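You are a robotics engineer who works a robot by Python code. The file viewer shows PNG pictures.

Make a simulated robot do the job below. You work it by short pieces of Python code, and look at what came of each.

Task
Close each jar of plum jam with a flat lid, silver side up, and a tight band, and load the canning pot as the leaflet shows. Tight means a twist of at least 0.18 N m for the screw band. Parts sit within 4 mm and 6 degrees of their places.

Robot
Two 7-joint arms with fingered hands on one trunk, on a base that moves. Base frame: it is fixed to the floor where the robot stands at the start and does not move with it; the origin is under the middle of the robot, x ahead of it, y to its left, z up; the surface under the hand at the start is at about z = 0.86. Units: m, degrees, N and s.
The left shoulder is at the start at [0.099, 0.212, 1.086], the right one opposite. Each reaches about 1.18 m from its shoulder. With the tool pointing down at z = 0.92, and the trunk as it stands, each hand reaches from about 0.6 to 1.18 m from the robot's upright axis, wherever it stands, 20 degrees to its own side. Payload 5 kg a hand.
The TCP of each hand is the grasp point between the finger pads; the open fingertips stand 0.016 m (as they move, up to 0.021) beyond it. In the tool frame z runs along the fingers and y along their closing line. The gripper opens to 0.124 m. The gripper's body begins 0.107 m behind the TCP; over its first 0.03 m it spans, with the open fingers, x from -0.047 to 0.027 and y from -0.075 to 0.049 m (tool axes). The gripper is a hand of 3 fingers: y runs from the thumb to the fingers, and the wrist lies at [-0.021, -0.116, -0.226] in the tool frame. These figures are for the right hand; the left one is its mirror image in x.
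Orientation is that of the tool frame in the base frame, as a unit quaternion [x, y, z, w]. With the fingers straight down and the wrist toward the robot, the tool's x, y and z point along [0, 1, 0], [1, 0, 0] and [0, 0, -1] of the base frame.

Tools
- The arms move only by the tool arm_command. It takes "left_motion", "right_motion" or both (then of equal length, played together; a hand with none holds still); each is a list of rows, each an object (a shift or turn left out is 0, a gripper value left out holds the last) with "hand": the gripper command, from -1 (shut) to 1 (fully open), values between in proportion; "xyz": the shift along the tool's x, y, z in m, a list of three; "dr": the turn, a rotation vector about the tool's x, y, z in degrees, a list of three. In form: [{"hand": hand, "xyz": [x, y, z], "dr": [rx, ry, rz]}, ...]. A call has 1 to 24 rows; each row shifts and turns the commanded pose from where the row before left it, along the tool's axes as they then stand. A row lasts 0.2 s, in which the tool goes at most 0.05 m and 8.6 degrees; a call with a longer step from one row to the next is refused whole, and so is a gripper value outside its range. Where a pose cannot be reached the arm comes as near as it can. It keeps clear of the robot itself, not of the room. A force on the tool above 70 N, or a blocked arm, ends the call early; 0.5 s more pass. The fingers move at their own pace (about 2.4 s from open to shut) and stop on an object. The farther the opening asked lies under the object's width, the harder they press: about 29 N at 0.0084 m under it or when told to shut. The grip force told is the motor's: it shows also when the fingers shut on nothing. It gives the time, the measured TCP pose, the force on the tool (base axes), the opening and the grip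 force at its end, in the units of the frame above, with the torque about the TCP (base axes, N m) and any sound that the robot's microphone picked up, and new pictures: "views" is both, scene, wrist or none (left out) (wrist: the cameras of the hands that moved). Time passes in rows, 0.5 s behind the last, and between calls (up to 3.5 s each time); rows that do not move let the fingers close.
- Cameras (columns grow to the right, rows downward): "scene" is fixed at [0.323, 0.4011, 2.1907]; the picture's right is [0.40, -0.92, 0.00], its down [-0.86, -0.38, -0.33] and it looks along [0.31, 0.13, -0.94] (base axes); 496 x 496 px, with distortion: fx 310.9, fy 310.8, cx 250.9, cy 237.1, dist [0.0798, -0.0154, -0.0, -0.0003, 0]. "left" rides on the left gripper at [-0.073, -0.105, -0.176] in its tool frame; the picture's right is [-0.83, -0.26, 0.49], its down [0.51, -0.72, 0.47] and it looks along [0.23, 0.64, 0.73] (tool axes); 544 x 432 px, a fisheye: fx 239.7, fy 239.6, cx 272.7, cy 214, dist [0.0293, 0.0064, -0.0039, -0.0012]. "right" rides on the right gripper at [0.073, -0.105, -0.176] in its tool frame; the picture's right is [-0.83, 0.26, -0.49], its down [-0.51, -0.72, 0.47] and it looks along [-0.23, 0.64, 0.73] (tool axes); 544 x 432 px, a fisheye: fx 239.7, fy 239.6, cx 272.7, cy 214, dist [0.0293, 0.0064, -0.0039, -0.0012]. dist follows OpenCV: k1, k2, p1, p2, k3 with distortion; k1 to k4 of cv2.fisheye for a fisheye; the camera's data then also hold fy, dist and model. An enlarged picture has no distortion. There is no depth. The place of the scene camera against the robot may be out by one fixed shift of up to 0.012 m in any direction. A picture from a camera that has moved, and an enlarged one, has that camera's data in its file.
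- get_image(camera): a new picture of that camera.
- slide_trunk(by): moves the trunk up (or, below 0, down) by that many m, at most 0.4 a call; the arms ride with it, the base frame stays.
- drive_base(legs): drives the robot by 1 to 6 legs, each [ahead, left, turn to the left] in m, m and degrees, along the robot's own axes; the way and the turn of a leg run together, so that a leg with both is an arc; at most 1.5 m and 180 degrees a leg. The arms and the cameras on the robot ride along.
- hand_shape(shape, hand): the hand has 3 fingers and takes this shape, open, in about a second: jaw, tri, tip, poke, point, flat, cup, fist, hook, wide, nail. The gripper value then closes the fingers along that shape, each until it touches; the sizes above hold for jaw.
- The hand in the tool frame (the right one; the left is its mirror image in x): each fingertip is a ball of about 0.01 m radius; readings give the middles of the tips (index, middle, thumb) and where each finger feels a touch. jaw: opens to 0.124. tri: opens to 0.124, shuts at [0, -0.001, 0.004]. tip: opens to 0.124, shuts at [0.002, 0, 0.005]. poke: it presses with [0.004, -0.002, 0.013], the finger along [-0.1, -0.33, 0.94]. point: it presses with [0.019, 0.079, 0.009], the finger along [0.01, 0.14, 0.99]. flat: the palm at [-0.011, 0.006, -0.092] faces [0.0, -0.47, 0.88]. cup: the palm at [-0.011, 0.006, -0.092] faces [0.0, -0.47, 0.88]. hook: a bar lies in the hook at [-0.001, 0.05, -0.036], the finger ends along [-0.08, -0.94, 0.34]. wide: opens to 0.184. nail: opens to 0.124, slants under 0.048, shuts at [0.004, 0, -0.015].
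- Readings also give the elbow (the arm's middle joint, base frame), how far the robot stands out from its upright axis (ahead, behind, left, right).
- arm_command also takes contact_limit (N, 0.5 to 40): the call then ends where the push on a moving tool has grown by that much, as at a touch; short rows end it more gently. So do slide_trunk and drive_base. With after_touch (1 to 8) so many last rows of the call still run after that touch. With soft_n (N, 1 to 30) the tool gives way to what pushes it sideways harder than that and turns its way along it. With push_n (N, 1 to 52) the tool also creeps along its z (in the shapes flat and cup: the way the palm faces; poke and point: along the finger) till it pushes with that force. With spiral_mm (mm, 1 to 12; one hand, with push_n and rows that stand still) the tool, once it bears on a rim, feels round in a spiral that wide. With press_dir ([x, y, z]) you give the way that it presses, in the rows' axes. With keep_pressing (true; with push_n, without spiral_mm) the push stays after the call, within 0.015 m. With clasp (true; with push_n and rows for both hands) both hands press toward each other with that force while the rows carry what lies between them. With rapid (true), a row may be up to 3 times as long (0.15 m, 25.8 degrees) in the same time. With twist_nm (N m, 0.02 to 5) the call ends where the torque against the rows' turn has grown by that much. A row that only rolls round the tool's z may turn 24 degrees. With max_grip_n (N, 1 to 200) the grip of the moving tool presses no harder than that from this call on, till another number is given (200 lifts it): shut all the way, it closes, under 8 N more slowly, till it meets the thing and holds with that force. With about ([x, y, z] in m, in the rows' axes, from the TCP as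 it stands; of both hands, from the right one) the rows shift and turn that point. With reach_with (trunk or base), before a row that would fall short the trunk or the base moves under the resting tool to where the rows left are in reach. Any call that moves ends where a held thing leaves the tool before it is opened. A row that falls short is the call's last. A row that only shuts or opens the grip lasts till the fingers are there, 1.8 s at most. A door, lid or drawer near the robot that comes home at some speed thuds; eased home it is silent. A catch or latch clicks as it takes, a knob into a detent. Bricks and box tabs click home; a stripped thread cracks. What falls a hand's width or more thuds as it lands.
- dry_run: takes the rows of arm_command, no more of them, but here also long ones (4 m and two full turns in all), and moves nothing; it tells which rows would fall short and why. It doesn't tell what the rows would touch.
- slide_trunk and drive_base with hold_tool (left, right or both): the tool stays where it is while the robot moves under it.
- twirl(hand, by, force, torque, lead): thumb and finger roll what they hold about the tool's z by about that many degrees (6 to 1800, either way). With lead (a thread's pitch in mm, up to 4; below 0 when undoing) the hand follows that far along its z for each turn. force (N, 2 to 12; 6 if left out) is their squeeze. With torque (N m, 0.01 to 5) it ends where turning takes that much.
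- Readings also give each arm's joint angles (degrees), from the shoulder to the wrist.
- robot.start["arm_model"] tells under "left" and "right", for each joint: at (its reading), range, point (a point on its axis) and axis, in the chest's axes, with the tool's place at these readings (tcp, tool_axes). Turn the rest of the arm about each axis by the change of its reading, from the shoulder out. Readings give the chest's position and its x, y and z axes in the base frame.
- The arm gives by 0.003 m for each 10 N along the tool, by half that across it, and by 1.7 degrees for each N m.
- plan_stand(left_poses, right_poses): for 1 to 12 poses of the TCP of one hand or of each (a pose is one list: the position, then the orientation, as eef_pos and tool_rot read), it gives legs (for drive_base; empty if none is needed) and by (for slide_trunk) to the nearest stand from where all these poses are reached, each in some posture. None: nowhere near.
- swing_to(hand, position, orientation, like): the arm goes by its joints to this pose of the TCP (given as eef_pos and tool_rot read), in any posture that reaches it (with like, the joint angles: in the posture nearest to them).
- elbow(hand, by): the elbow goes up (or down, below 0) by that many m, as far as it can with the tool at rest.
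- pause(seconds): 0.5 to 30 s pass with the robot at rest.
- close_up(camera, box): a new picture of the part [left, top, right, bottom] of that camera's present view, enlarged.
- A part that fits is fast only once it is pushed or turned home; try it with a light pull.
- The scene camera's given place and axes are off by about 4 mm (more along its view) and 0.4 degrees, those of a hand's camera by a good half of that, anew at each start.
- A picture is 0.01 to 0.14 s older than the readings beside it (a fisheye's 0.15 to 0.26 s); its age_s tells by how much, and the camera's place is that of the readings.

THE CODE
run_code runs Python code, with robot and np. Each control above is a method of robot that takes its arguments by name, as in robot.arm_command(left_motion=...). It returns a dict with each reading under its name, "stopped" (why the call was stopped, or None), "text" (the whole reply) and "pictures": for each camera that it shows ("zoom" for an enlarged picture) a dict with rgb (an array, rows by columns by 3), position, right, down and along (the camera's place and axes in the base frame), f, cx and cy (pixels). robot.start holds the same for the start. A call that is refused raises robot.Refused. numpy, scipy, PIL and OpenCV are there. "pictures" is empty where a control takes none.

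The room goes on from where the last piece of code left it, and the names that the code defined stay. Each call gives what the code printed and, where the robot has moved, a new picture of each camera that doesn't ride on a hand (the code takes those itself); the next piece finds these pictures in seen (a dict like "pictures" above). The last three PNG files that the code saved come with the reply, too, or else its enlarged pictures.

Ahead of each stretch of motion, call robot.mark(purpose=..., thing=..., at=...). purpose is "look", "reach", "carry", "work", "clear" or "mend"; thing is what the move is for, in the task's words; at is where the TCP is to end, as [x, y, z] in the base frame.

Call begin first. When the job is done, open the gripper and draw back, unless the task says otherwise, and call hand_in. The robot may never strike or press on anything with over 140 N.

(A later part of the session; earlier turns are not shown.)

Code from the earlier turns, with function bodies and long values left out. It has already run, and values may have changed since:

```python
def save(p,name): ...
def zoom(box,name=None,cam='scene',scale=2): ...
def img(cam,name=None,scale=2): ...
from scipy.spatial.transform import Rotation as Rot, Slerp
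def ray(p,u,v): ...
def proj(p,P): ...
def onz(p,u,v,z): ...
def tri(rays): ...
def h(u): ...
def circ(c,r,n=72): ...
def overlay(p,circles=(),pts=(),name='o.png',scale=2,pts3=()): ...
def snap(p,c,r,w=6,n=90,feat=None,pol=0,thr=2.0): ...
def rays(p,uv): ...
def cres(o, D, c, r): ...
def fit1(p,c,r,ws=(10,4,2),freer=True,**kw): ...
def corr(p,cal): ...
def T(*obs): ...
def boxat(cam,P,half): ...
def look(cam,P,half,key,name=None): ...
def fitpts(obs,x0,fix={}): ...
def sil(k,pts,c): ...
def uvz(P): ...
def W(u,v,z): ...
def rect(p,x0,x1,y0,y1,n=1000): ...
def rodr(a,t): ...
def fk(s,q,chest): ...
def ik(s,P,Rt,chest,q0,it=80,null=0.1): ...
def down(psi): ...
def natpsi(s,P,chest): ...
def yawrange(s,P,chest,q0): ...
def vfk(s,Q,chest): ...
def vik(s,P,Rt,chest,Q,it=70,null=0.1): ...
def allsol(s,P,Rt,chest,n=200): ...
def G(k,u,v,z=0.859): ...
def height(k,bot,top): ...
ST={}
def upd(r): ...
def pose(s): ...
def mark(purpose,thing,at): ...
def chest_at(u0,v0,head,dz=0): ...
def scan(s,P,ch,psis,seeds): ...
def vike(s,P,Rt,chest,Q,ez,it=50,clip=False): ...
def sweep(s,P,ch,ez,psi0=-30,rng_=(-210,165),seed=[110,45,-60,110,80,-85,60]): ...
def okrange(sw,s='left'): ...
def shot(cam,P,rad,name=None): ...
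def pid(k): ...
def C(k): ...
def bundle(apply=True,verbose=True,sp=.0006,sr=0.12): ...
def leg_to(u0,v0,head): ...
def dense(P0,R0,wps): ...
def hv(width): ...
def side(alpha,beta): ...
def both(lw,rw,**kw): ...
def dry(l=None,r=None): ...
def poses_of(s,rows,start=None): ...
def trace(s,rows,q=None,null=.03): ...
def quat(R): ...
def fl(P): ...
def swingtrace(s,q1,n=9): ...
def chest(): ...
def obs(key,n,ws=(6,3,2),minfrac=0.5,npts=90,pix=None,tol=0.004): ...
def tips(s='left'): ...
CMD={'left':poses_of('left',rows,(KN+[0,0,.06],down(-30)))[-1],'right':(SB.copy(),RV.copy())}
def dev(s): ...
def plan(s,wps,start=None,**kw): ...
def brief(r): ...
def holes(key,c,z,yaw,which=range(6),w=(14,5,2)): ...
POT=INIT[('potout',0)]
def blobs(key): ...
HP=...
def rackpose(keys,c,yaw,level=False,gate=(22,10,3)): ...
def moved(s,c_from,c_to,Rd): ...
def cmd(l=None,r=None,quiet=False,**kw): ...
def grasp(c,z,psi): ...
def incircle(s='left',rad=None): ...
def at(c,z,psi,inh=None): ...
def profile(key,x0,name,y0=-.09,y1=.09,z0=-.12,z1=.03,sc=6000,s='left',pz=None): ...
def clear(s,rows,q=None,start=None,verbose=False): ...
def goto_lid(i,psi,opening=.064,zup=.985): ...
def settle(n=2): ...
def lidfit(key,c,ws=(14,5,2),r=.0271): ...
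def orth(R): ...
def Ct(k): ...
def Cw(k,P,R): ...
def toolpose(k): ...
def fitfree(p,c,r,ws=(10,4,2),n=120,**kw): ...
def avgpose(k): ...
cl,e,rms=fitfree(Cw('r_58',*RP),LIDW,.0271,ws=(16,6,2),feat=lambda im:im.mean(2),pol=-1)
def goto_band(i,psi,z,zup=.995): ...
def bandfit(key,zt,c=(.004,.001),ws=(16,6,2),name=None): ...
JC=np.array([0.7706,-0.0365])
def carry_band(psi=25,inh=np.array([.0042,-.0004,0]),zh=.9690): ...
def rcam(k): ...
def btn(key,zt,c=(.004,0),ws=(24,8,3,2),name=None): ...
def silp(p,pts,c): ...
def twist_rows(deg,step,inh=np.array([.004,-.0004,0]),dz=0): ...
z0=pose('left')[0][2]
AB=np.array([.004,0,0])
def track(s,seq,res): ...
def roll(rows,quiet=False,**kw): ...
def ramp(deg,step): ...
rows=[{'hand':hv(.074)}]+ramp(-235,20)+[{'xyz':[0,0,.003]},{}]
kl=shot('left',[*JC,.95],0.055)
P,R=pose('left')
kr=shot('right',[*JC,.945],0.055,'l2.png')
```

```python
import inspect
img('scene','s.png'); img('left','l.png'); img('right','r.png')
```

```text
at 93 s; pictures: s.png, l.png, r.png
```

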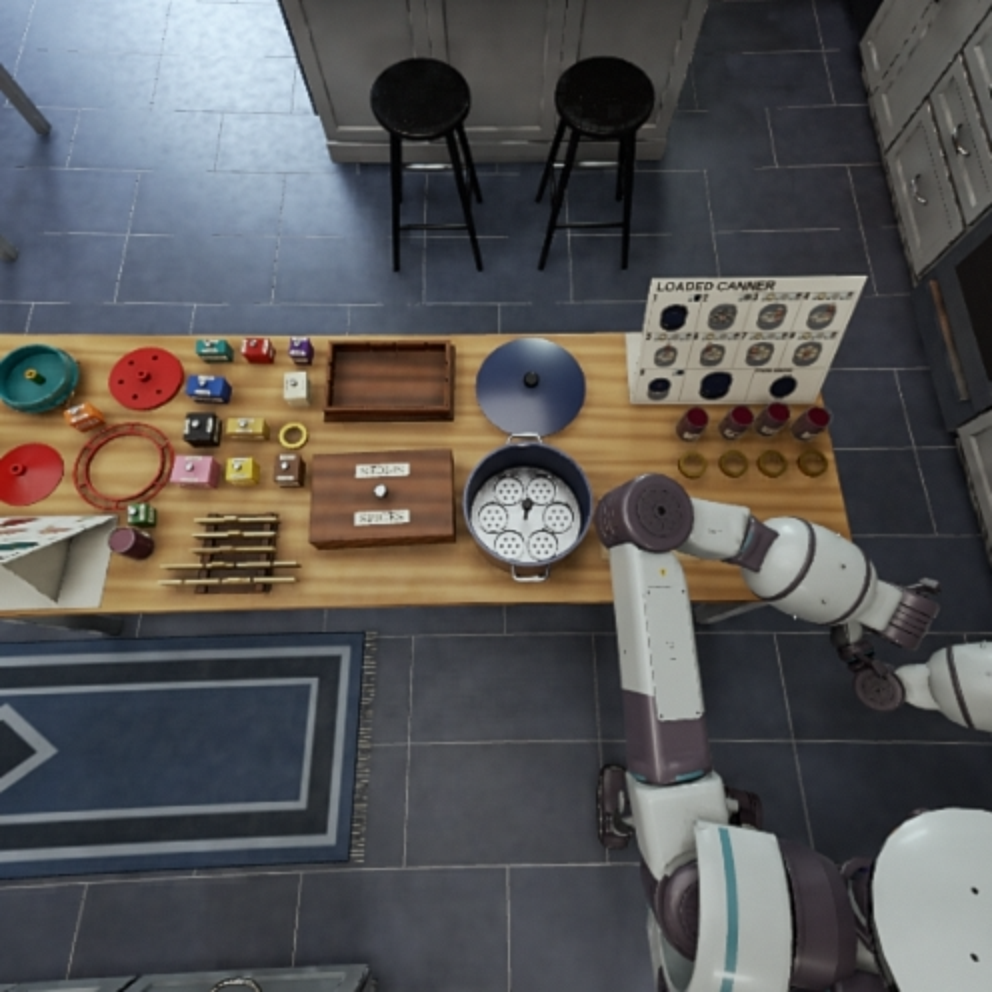

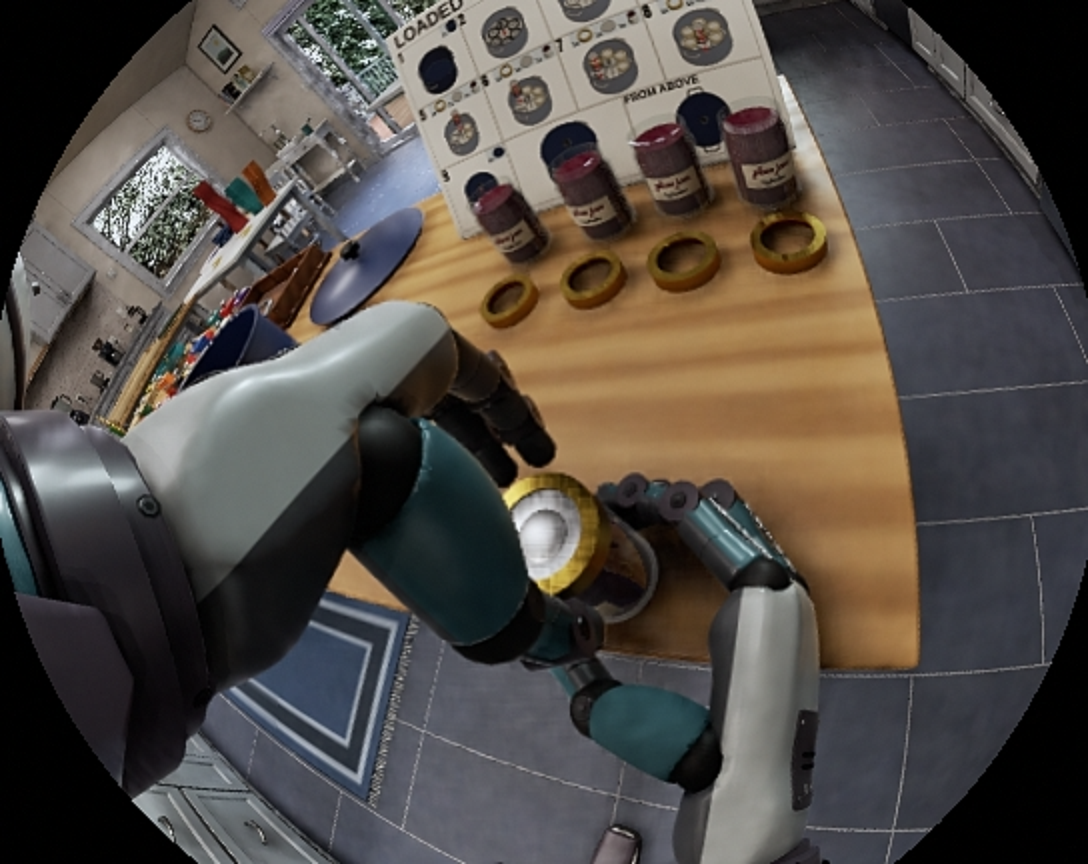

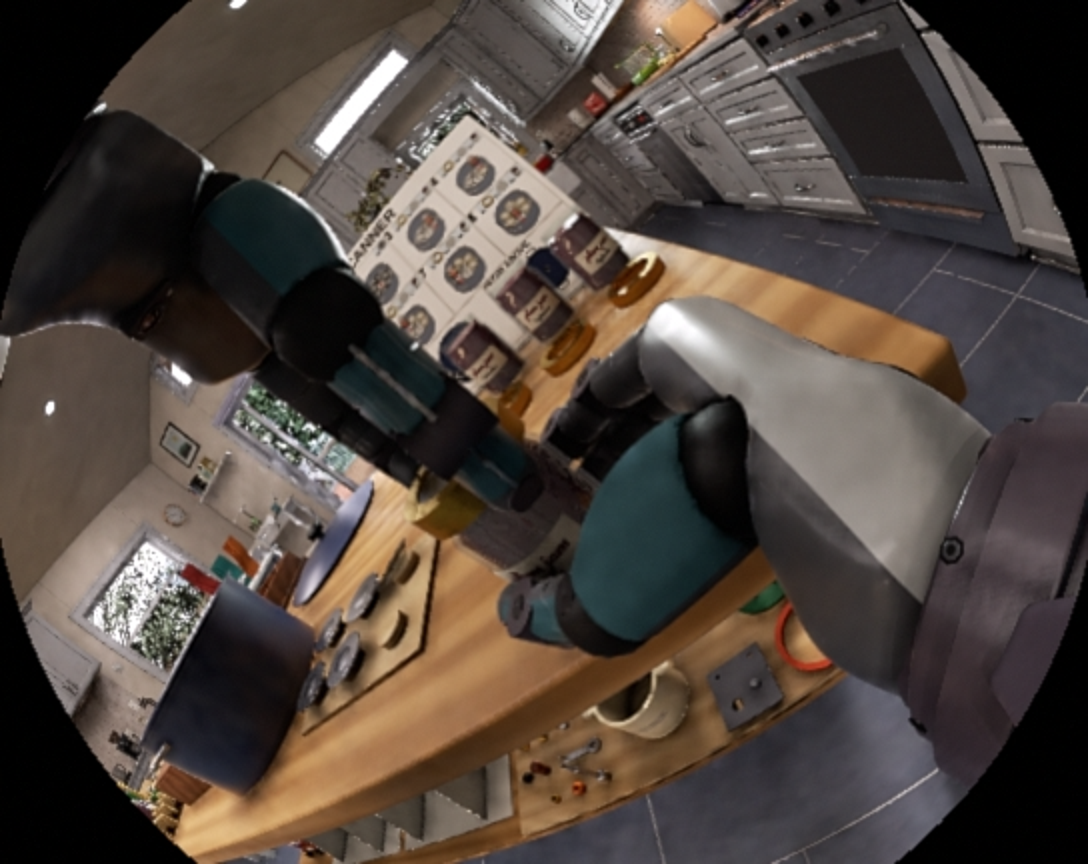

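```python
mark('work','screw band on jar of plum jam',CMD['left'][0])
rows=[{'hand':hv(.046)}]+[{'dr':[0,0,a]} for a in [8]+[16]*8+[12,10]+[8]*10]
print(len(rows),sum(r.get('dr',[0,0,0])[2] for r in rows))
r=roll(rows,push_n=3,twist_nm=.25)
print(r['text'])
```

```text
22 238
 dev [-1.4 -1.1  0.4] [ 0.46 -0.41  0.02]
t 98.9 stopped: stopped in row 22 (left hand): the torque grew by the amount asked; the commanded pose is now the measured one
  l uvz [-0.3462  0.6875  0.9465] psi 153.8 F [1.6, -0.6, 1.3] T [0.01, -0.03, 0.2] w 0.0504 g 17.5 q [ 115   18  -94   93  120 -104 -119] elb [0.02 0.71 1.21]
  r uvz [-0.3483  0.6893  0.8935] psi -30.4 F [-2.1, 1.4, 0.8] T [-0.03, 0.01, -0.24] w 0.0479 g 28.9 q [-61 135  34 131 131  68  32] elb [-0.81  0.45  1.21]
   left_touch : [[-0.0067, 0.0281, 0.005], [0.0131, 0.0268, 0.0037], [-0.0017, -0.0298, 0.0037]]
   right_touch : [[0.0074, 0.0273, 0.0048], [-0.0148, 0.0286, 0.0038], [0.0013, -0.0295, 0.0018]]
   left joints allow a turn about the tool's z of : [60.0, -270.0]
   stopped in row 22 (left hand) : the torque grew by the amount asked; the commanded pose is now the measured one
clock: 98.9
left_eef_pos: [0.7691, -0.0326, 0.9465]
left_tool_rot: [-0.695, 0.719, -0.002, -0.005]
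left_wrist_force: [1.6, -0.6, 1.3]
left_wrist_torque: [0.01, -0.03, 0.2]
left_gripper_width: 0.0504
left_gripper_force: 17.5
left_shape: jaw
left_fingertips: [[-0.0077, 0.0352, 0.0057], [0.016, 0.0336, 0.004], [-0.002, -0.038, 0.003]]
left_touch: [[-0.0067, 0.0281, 0.005], [0.0131, 0.0268, 0.0037], [-0.0017, -0.0298, 0.0037]]
left_joint angles: [115.2, 18.0, -94.4, 93.0, 119.9, -103.7, -118.9]
left_elbow: [0.6379, 0.3107, 1.2124]
right_eef_pos: [0.7716, -0.0338, 0.8935]
right_tool_rot: [0.574, 0.518, 0.473, -0.423]
right_wrist_force: [-2.1, 1.4, 0.8]
right_wrist_torque: [-0.03, 0.01, -0.24]
right_gripper_width: 0.0479
right_gripper_force: 28.9
right_shape: jaw
right_fingertips: [[0.0085, 0.0343, 0.0048], [-0.0151, 0.0354, 0.0043], [0.0012, -0.0371, 0.0024]]
right_touch: [[0.0074, 0.0273, 0.0048], [-0.0148, 0.0286, 0.0038], [0.0013, -0.0295, 0.0018]]
right_joint angles: [-60.9, 134.8, 34.2, 130.8, 131.3, 68.1, 31.6]
right_elbow: [0.7464, -0.5565, 1.2128]
left joints allow a turn about the tool's z of: [60.0, -270.0]
trunk travel left (down, up): [-0.428, 0.135]
robot x, y, heading: [0.2009, -0.1392, 14.6]
stands out: [0.765, 0.26, 0.4, 0.629]
chest position: [0.2536, -0.1263, 1.2431]
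chest axes: [[0.8573, 0.2228, -0.4641], [-0.2516, 0.9678, -0.0001], [0.4492, 0.1169, 0.8858]]
stopped in row 22 (left hand): the torque grew by the amount asked; the commanded pose is now the measured one
at 99 s; pictures: scene
```

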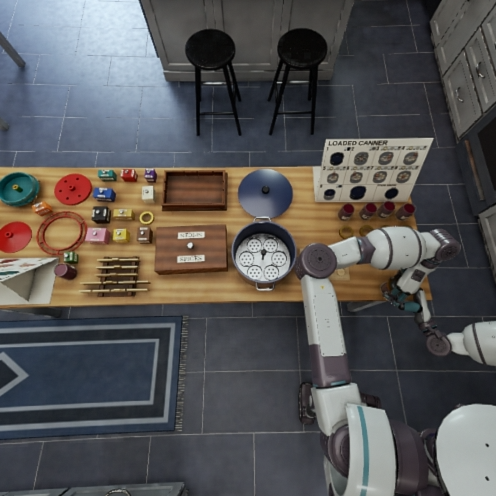

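```python
rows=[{'dr':[0,0,2.5]} for _ in range(10)]
r=roll(rows,twist_nm=.11)
```

```text
dev [-0.7 -0.8 -1.1] [ 0.58 -0.44 -0.01]
t 99.8 stopped: stopped in row 3 (left hand): the torque grew by the amount asked; the commanded pose is now the measured one
  l uvz [-0.3455  0.688   0.945 ] psi 152.1 F [0.2, 0.0, 0.8] T [0.0, -0.03, 0.26] w 0.0501 g 15.5 q [ 117   18  -96   93  121 -103 -121] elb [0.02 0.71 1.22]
  r uvz [-0.3481  0.6901  0.8914] psi -31.2 F [-0.6, -1.2, 0.5] T [0.03, -0.01, -0.22] w 0.0479 g 28.7 q [-61 135  34 131 132  69  31] elb [-0.81  0.45  1.21]
   left_touch : [[-0.0066, 0.0272, 0.0056], [0.0117, 0.0283, 0.0051], [0.0002, -0.029, 0.0041]]
   right_touch : [[0.0096, 0.0271, 0.004], [-0.0148, 0.0276, 0.0031], [0.0013, -0.03, 0.0018]]
   left joints allow a turn about the tool's z of : [60.0, -270.0]
   stopped in row 3 (left hand) : the torque grew by the amount asked; the commanded pose is now the measured one
at 100 s; pictures: scene
```

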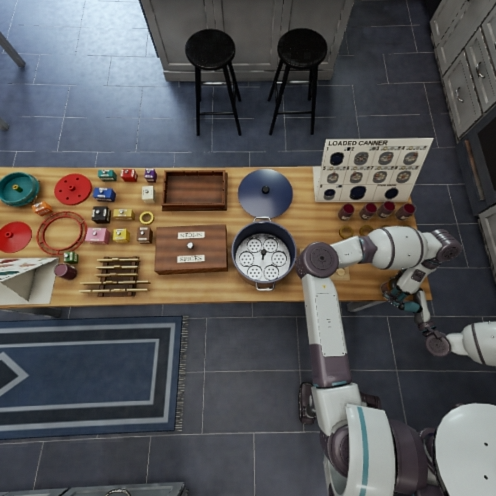

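```python
r=roll([{'dr':[0,0,1.5]} for _ in range(10)],twist_nm=.15)
k1=shot('right',[*JC,.935],.055,'r.png'); k2=shot('left',[*JC,.945],.05,'l.png')
```

```text
dev [-1.  -1.1 -1.4] [ 0.39 -0.71  0.  ]
t 102.0 stopped: stopped in row 5 (left hand): the torque grew by the amount asked; the commanded pose is now the measured one
  l uvz [-0.3461  0.6879  0.9447] psi 147.0 F [-0.6, -0.1, -0.2] T [-0.03, 0.0, 0.28] w 0.0501 g 15.1 q [ 118   16  -99   93  121 -103 -126] elb [0.01 0.71 1.24]
  r uvz [-0.3485  0.6901  0.8914] psi -31.8 F [-1.4, 0.0, -0.3] T [0.0, -0.06, -0.29] w 0.0482 g 29.1 q [-62 135  35 131 132  70  31] elb [-0.81  0.45  1.21]
   left_touch : [[-0.0059, 0.0281, 0.0051], [0.0119, 0.0282, 0.0044], [0.0004, -0.0297, 0.004]]
   right_touch : [[0.0081, 0.0271, 0.0039], [-0.0149, 0.0279, 0.0031], [0.0007, -0.0298, 0.0027]]
   left joints allow a turn about the tool's z of : [60.0, -280.0]
   stopped in row 5 (left hand) : the torque grew by the amount asked; the commanded pose is now the measured one
at 102 s; pictures: scene, r.png, l.png
```

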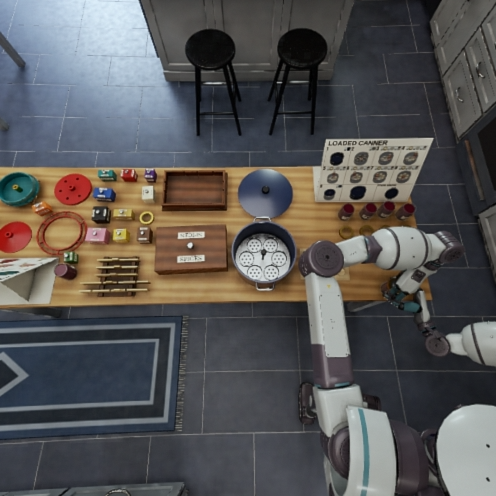

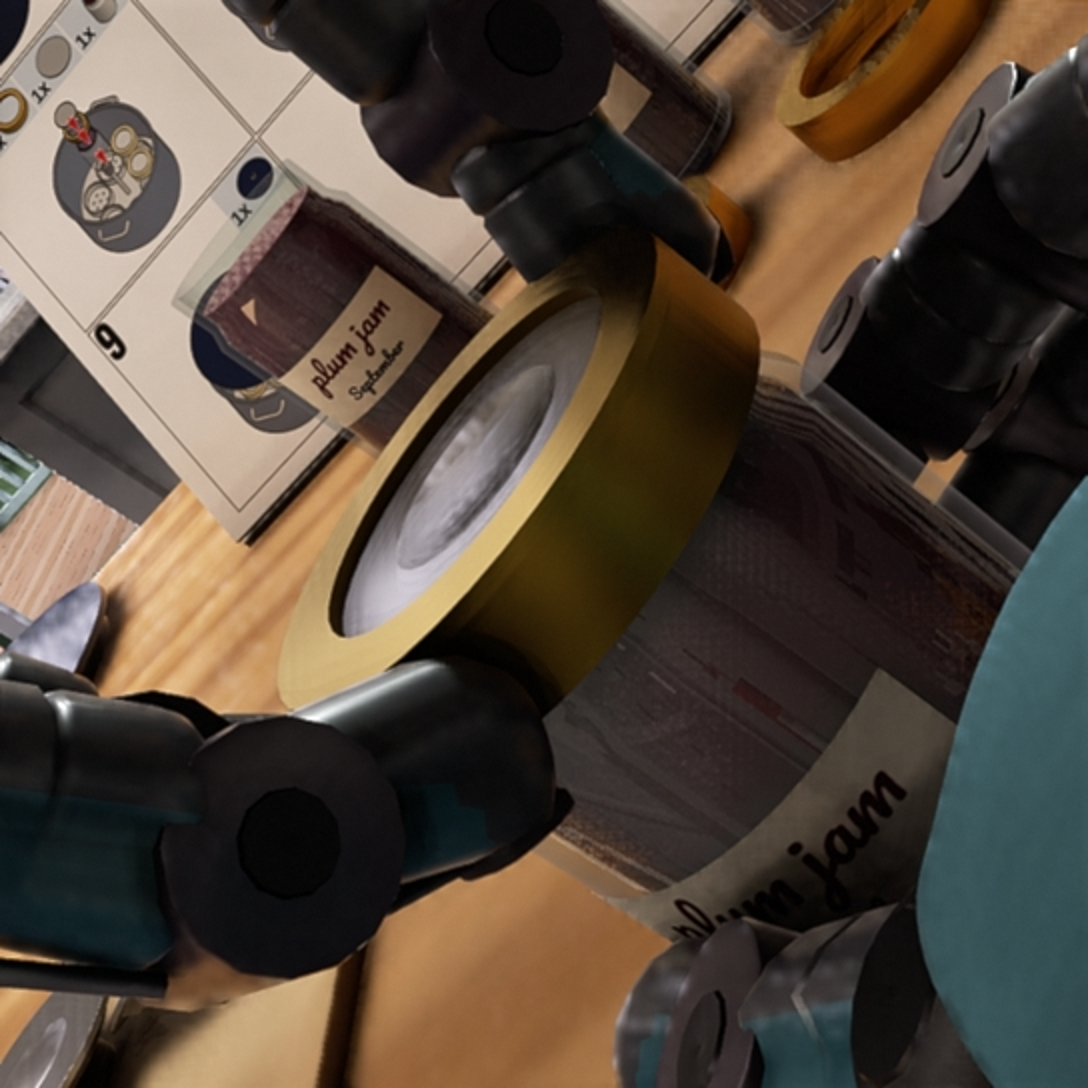

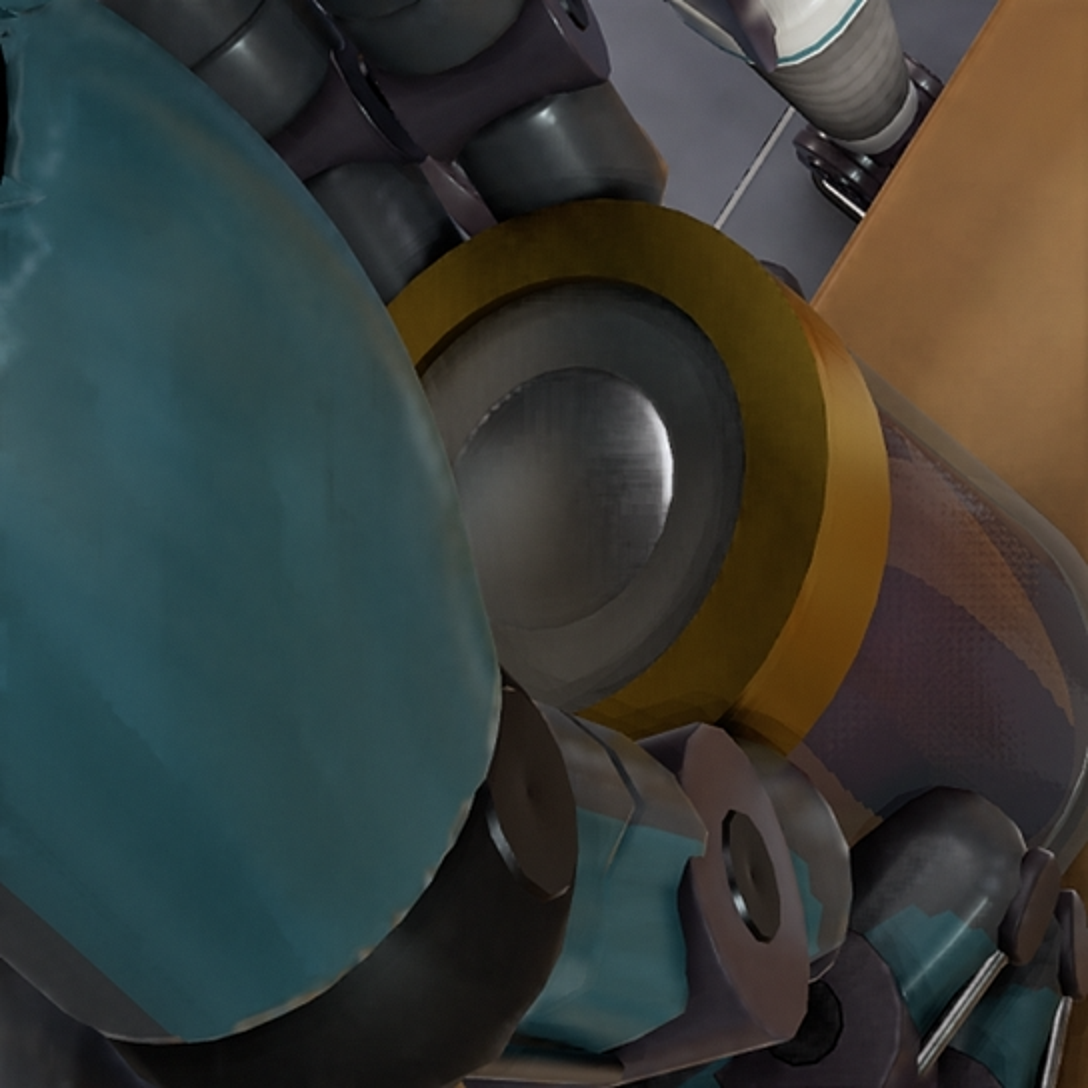

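```python
print(pose('left'),CMD['left'][0])
for zt in (-.002,-.003,-.004): bandfit(k2,zt,c=(.003,-.001),name='l.png')
c,e,rms=fitfree(Ct(k2),[.003,-.001,-.003],.0305,ws=(6,3,2)); print(c,len(e),rms)
c,e,rms=fitfree(Ct(k2),[.003,-.001,-.003],.022,ws=(6,3,2)); print(c,len(e),rms)
p=rcam(k1)
c,e,rms=fitfree(p,[cl[0],cl[1],.9485],.022,ws=(12,5,2)); print('r inner',c,len(e),rms)
overlay(p,[(c,.022),(c,.0305),(c-[0,0,.014],.0305)],pts=e,name='r.png')
ks=shot('scene',[*POT,.9],.16,'s.png'); x=rackpose([ks],[*POT,.874],54,level=True,gate=(8,5,3))
print(HP.shape)
```

```text
(array([ 0.7694, -0.0323,  0.9447]), array([[-0.1508, -0.9886, -0.0011],
       [-0.9885,  0.1508, -0.0141],
       [ 0.0141, -0.0011, -0.9999]])) [ 0.77   -0.0309  0.9461]
l_72 band inner [ 3.1 -0.8 -2. ] 70 0.37 outer [ 3.2 -0.8 -2. ] 67 0.44
l_72 band inner [ 2.8 -1.5 -3. ] 74 0.28 outer [ 3.  -1.4 -3. ] 56 0.4
l_72 band inner [ 2.5 -2.  -4. ] 74 0.41 outer [ 2.8 -2.  -4. ] 53 0.42
[ 0.0033 -0.0007 -0.0019] 69 0.5067958245582739
[ 0.0028 -0.0015 -0.003 ] 75 0.3085889786576567
r inner [ 0.7692 -0.0361  0.948 ] 119 0.314095357623005
['s_73'] rack [0.6771 0.4919 0.874 ] tilt [-0.  0.] yaw 53.92 n [42] rms 0.29
(42, 3)
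at 102 s; pictures: l.png, r.png, s.png
```

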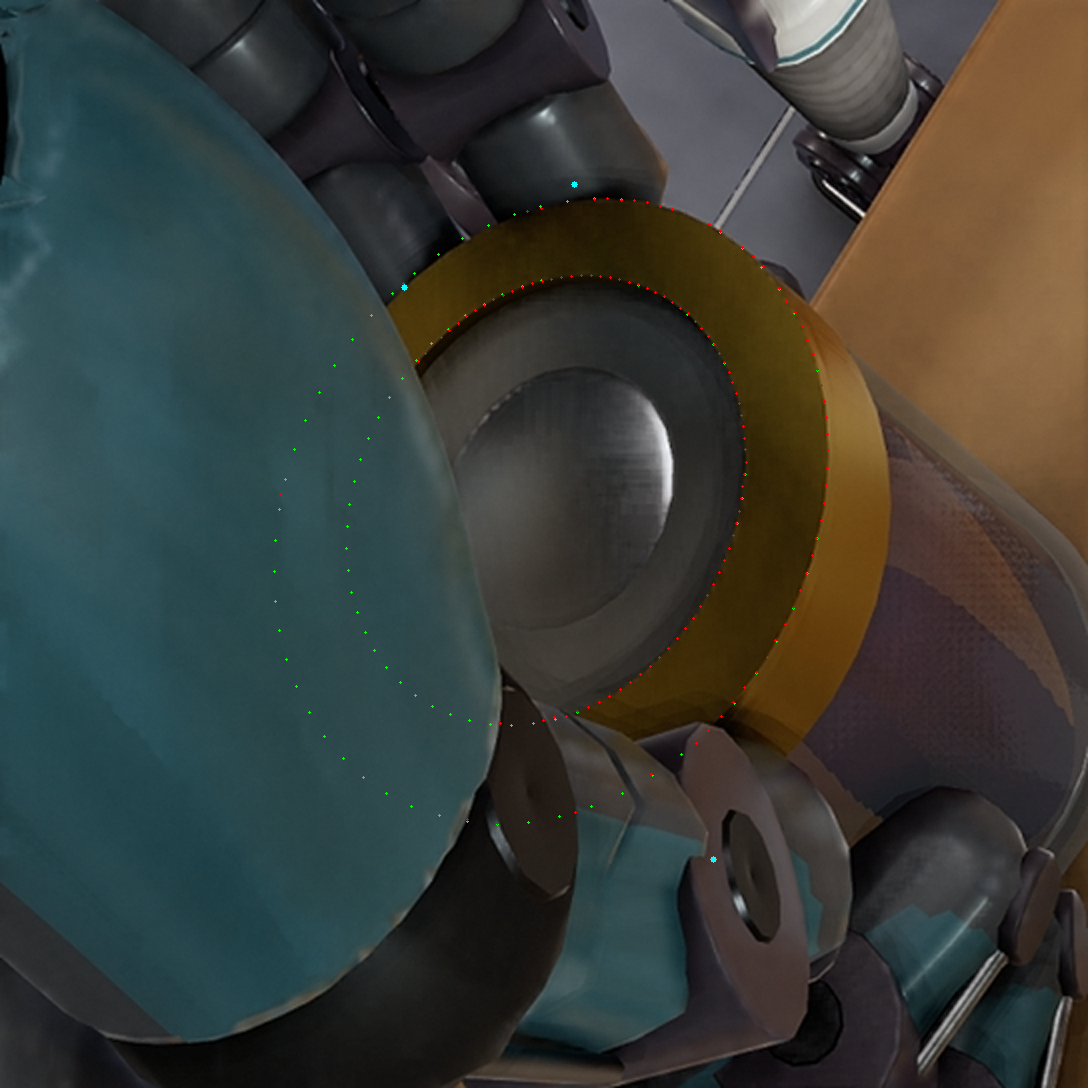

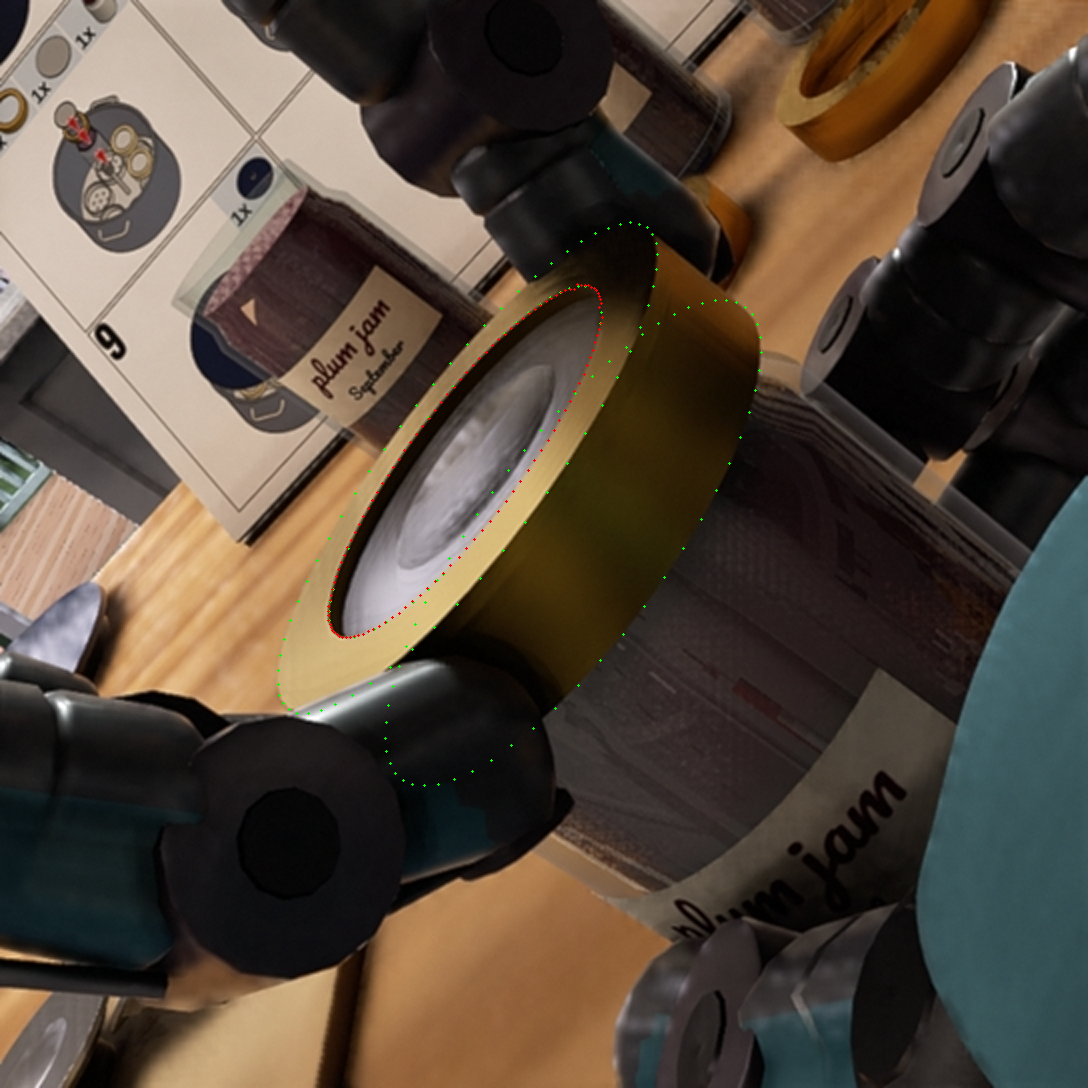

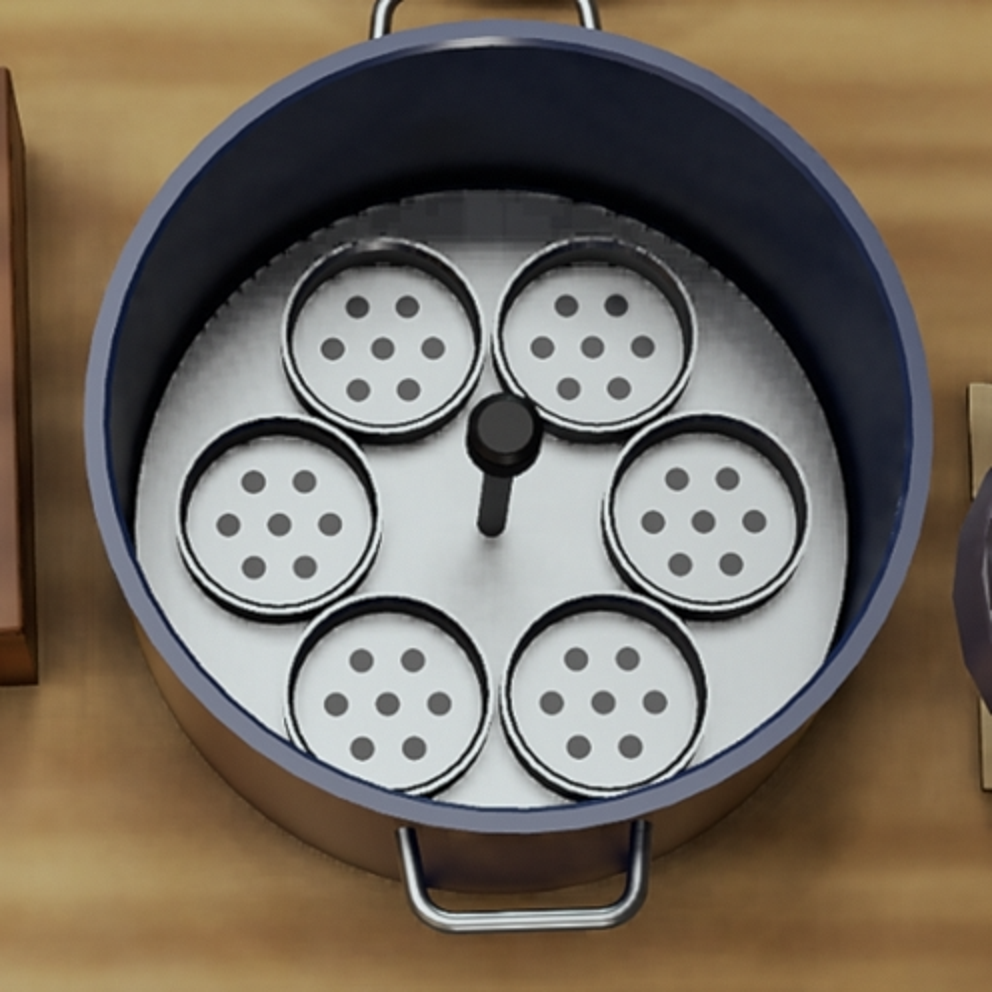

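```python
RACK=np.array([.6780,.4919]); RYAW=53.95
def cup(theta,rack=None,yaw=None):
    a=np.radians((RYAW if yaw is None else yaw)+theta-30); return (RACK if rack is None else rack)+.0711*np.array([np.cos(a),np.sin(a)])
def psi_of(R): y=uvz(R[:,1]); return np.degrees(np.arctan2(y[0],y[1]))
def Rz(a): return Rot.from_euler('z',a,degrees=True).as_matrix()
def to_pot(theta,psi,psi0,top,zh=1.0,start=None,mid=(-.13,.745)):
    """top: band-top centre in the tool frame; the jar is upright now. zh: hover height of band top"""
    P0,R0=start or CMD['left']; c0=P0+R0@top; d=psi-psi0
    def pz(c,z,f): R=Rz(d*f)@R0; return np.array([c[0],c[1],z])-R@top,R
    cc=cup(theta); m=W(*mid,0)[:2]
    return plan('left',[(*pz(c0,1.04,.15),{'r':.05}),(*pz(m,1.115,.5),{'r':.08}),(*pz(cc,1.115,.97),{'r':.02}),(*pz(cc,zh,1),{'v':.035})],start=(P0,R0)),pz(cc,zh,1)[0]
CMD['left']=pose('left')
top=np.array([.003,-.0012,-.003])
rows,Ph=to_pot(90,-6,-213,top,zh=1.0)
print(len(rows)); clear('left',rows,verbose=True)
for P,R in poses_of('left',rows,CMD['left']): print(uvz(P+R@top).round(3),round(psi_of(R)),end=' | ')
```

```text
29
1 [ 119   17  -98   93  122 -102 -123] [0.01 0.71 1.24]
2 [ 120   19  -97   94  124 -101 -118] [0.02 0.71 1.25]
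3 [ 121   20  -95   94  127  -99 -111] [0.04 0.71 1.26]
4 [ 121   23  -94   95  129  -96 -104] [0.06 0.7  1.26]
5 [122  26 -92  97 130 -93 -98] [0.08 0.7  1.27]
6 [122  30 -91  99 131 -91 -92] [0.12 0.69 1.27]
7 [122  34 -90 101 131 -88 -86] [0.15 0.68 1.27]
8 [122  39 -89 103 130 -86 -80] [0.19 0.67 1.27]
9 [122  43 -88 105 130 -83 -75] [0.22 0.65 1.27]
10 [122  47 -87 107 129 -81 -69] [0.25 0.63 1.26]
11 [122  52 -86 109 128 -79 -64] [0.28 0.61 1.26]
12 [122  56 -85 110 126 -77 -58] [0.31 0.59 1.26]
13 [122  60 -84 111 124 -75 -53] [0.33 0.56 1.26]
14 [122  64 -83 113 122 -73 -48] [0.35 0.54 1.26]
15 [122  68 -83 114 120 -71 -42] [0.37 0.51 1.26]
16 [122  72 -82 115 117 -70 -37] [0.39 0.49 1.25]
17 [122  76 -82 115 114 -68 -32] [0.41 0.46 1.25]
18 [121  79 -81 116 111 -67 -26] [0.42 0.43 1.25]
19 [121  82 -81 116 108 -66 -21] [0.43 0.41 1.25]
20 [121  85 -80 116 104 -66 -15] [0.44 0.39 1.25]
21 [120  87 -80 116 100 -65  -9] [0.45 0.37 1.24]
22 [120  89 -79 115  96 -65  -3] [0.45 0.35 1.24]
23 [119  91 -78 115  92 -65   4] [0.45 0.34 1.24]
24 [118  92 -78 114  88 -66  10] [0.46 0.33 1.24]
25 [117  93 -77 113  84 -66  17] [0.46 0.32 1.24]
26 [115  94 -79 114  80 -63  21] [0.46 0.31 1.24]
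27 [112  95 -81 115  77 -60  25] [0.46 0.31 1.24]
28 [110  95 -83 115  73 -56  28] [0.46 0.31 1.24]
29 [109  95 -83 115  71 -55  30] [0.46 0.31 1.24]
29 rows: pot clearance 0.166, joint margin 13, err 0.000, end q [109  95 -83 115  71 -55  30] elb [0.46 0.31 1.24]
[-0.349  0.687  0.956] 150 | [-0.349  0.687  0.975] 156 | [-0.349  0.687  1.   ] 165 | [-0.344  0.689  1.021] 173 | [-0.332  0.692  1.038] -179 | [-0.314  0.697  1.051] -171 | [-0.29   0.703  1.06 ] -162 | [-0.265  0.71   1.069] -154 | [-0.24   0.717  1.077] -146 | [-0.215  0.723  1.086] -138 | [-0.19   0.73   1.094] -129 | [-0.164  0.736  1.101] -121 | [-0.137  0.743  1.107] -113 | [-0.108  0.749  1.112] -105 | [-0.079  0.756  1.114] -96 | [-0.048  0.762  1.115] -88 | [-0.016  0.769  1.115] -80 | [0.015 0.775 1.115] -72 | [0.047 0.782 1.115] -63 | [0.078 0.788 1.115] -55 | [0.11  0.794 1.115] -47 | [0.141 0.801 1.115] -38 | [0.172 0.807 1.115] -30 | [0.204 0.813 1.115] -22 | [0.233 0.819 1.112] -14 | [0.24  0.821 1.081] -10 | [0.24  0.821 1.047] -9 | [0.24  0.821 1.015] -7 | [0.24  0.821 1.   ] -6 |
at 102 s; pictures: none, as the robot has not moved
```

```python
def _plan(s,wps,start=None,N=None,acc=0.45,hand0=None,vmax=.049,wmax=8.4):
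    P0,R0=start or pose(s); D,O=dense(P0,R0,wps); P=np.array([d[0] for d in D]); R=Rot.concatenate([d[1] for d in D]); seg=np.array([d[2] for d in D])
    dp=np.linalg.norm(np.diff(P,axis=0),axis=1); da=np.degrees((R[:-1].inv()*R[1:]).magnitude())
    ds=np.maximum(np.maximum(dp/vmax,da/wmax),1e-7)
    vm=np.array([O[i].get('v',vmax)/vmax for i in seg[:-1]]); wm=np.array([O[i].get('w',wmax)/wmax for i in seg[:-1]])
    lim=np.minimum(1,ds/np.maximum(np.maximum(dp/vmax/vm,da/wmax/wm),1e-9)); v=np.r_[0.12,np.minimum(lim[1:],lim[:-1]),0.08]
    for i in range(len(ds)): v[i+1]=min(v[i+1],np.sqrt(v[i]**2+2*acc*ds[i]))
    for i in range(len(ds)-1,-1,-1): v[i]=min(v[i],np.sqrt(v[i+1]**2+2*acc*ds[i]))
    t=np.r_[0,np.cumsum(ds/((v[1:]+v[:-1])/2))]; n=max(int(np.ceil(t[-1])),N or 1); ts=np.linspace(0,t[-1],n+1)
    Pn=np.stack([np.interp(ts,t,P[:,k]) for k in range(3)],1); Rn=Slerp(t,R)(np.clip(ts,0,t[-1])); sg=seg[np.minimum(np.searchsorted(t,ts[:-1],side='right')-1,len(seg)-1)]
    rows=[]
    for i in range(n):
        row={'xyz':[round(float(x),6) for x in Rn[i].inv().apply(Pn[i+1]-Pn[i])],'dr':[round(float(x),4) for x in np.degrees((Rn[i].inv()*Rn[i+1]).as_rotvec())]}
        hs=[O[j]['hand'] for j in range(sg[i]+1) if 'hand' in O[j]]
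        if hs: row['hand']=float(hs[-1])
        rows.append(row)
    return rows
def to_pot(theta,psi,psi0,top,zh=1.0,start=None,mid=(-.13,.745),**kw):
    """top: band-top centre in the tool frame; the jar is upright now. zh: hover height of band top"""
    P0,R0=start or CMD['left']; c0=P0+R0@top; d=psi-psi0
    def pz(c,z,f): R=Rz(d*f)@R0; return np.array([c[0],c[1],z])-R@top,R
    cc=cup(theta); m=W(*mid,0)[:2]
    return plan('left',[(*pz(c0,1.04,.14),{'r':.05}),(*pz(m,1.115,.5),{'r':.08}),(*pz(cc,1.115,.97),{'r':.02}),(*pz(cc,zh,1),{'v':.035})],start=(P0,R0),**kw),pz(cc,zh,1)[0]
rows,Ph=to_pot(90,-6,-213,top,zh=1.06,wmax=13)
print(len(rows)); clear('left',rows)
for P,R in poses_of('left',rows,CMD['left']): print(uvz(P+R@top).round(3),round(psi_of(R)),end=' | ')
assert len(rows)<=21
mark('carry','closed jar of plum jam to the rack in the canning pot',Ph)
L=[{}]+rows+settle(); Rr=[{'hand':hv(.09)}]+settle(len(L)-1)
r=cmd(L,Rr,rapid=True)
kl=shot('left',[*cup(90),.93],.09,'l.png'); img('left','l2.png'); ks=shot('scene',[*POT,.95],.22,'s.png')
```

```text
19
19 rows: pot clearance 0.184, joint margin 13, err 0.000, end q [118  94 -84 115  76 -62  28] elb [0.46 0.31 1.24]
[-0.349  0.687  0.961] 151 | [-0.349  0.687  0.993] 161 | [-0.341  0.69   1.027] 174 | [-0.317  0.696  1.05 ] -173 | [-0.281  0.706  1.064] -161 | [-0.243  0.716  1.076] -148 | [-0.206  0.726  1.089] -135 | [-0.167  0.735  1.101] -122 | [-0.126  0.745  1.109] -110 | [-0.082  0.755  1.114] -97 | [-0.034  0.765  1.115] -85 | [0.013 0.775 1.115] -72 | [0.06  0.784 1.115] -60 | [0.107 0.794 1.115] -47 | [0.154 0.803 1.115] -35 | [0.201 0.813 1.115] -23 | [0.238 0.82  1.106] -12 | [0.24  0.821 1.074] -8 | [0.24  0.821 1.06 ] -6 |  dev left [-3.3  7.   2.5] [-0.03  0.02 -0.51]
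 resync left
 dev right [ 1.7  0.2 -2.4] [-0.24 -0.36 -1.23]
t 108.0 stopped: None
  l uvz [0.234  0.8286 1.0595] psi -6.5 F [0.0, -0.6, -2.8] T [-0.01, 0.0, 0.0] w 0.0505 g 15.8 q [133  93 -98 114  76 -64  27] elb [0.46 0.32 1.23]
  r uvz [-0.3483  0.6902  0.8916] psi -31.2 F [0.6, -0.1, -0.1] T [-0.01, 0.02, -0.01] w 0.0885 g 0.0 q [-61 135  34 131 132  69  31] elb [-0.81  0.45  1.21]
   left_mean force : [0.5, 0.21, -3.71]
   left_touch : [[-0.0056, 0.0282, 0.0051], [0.0121, 0.0281, 0.0049], [-0.0002, -0.0303, 0.0032]]
   right_mean force : [0.14, 0.23, -0.11]
   left joints allow a turn about the tool's z of : [190.0, -140.0]
   right joints allow a turn about the tool's z of : [160.0, -360.0]
at 108 s; pictures: scene, l.png, l2.png, s.png
```

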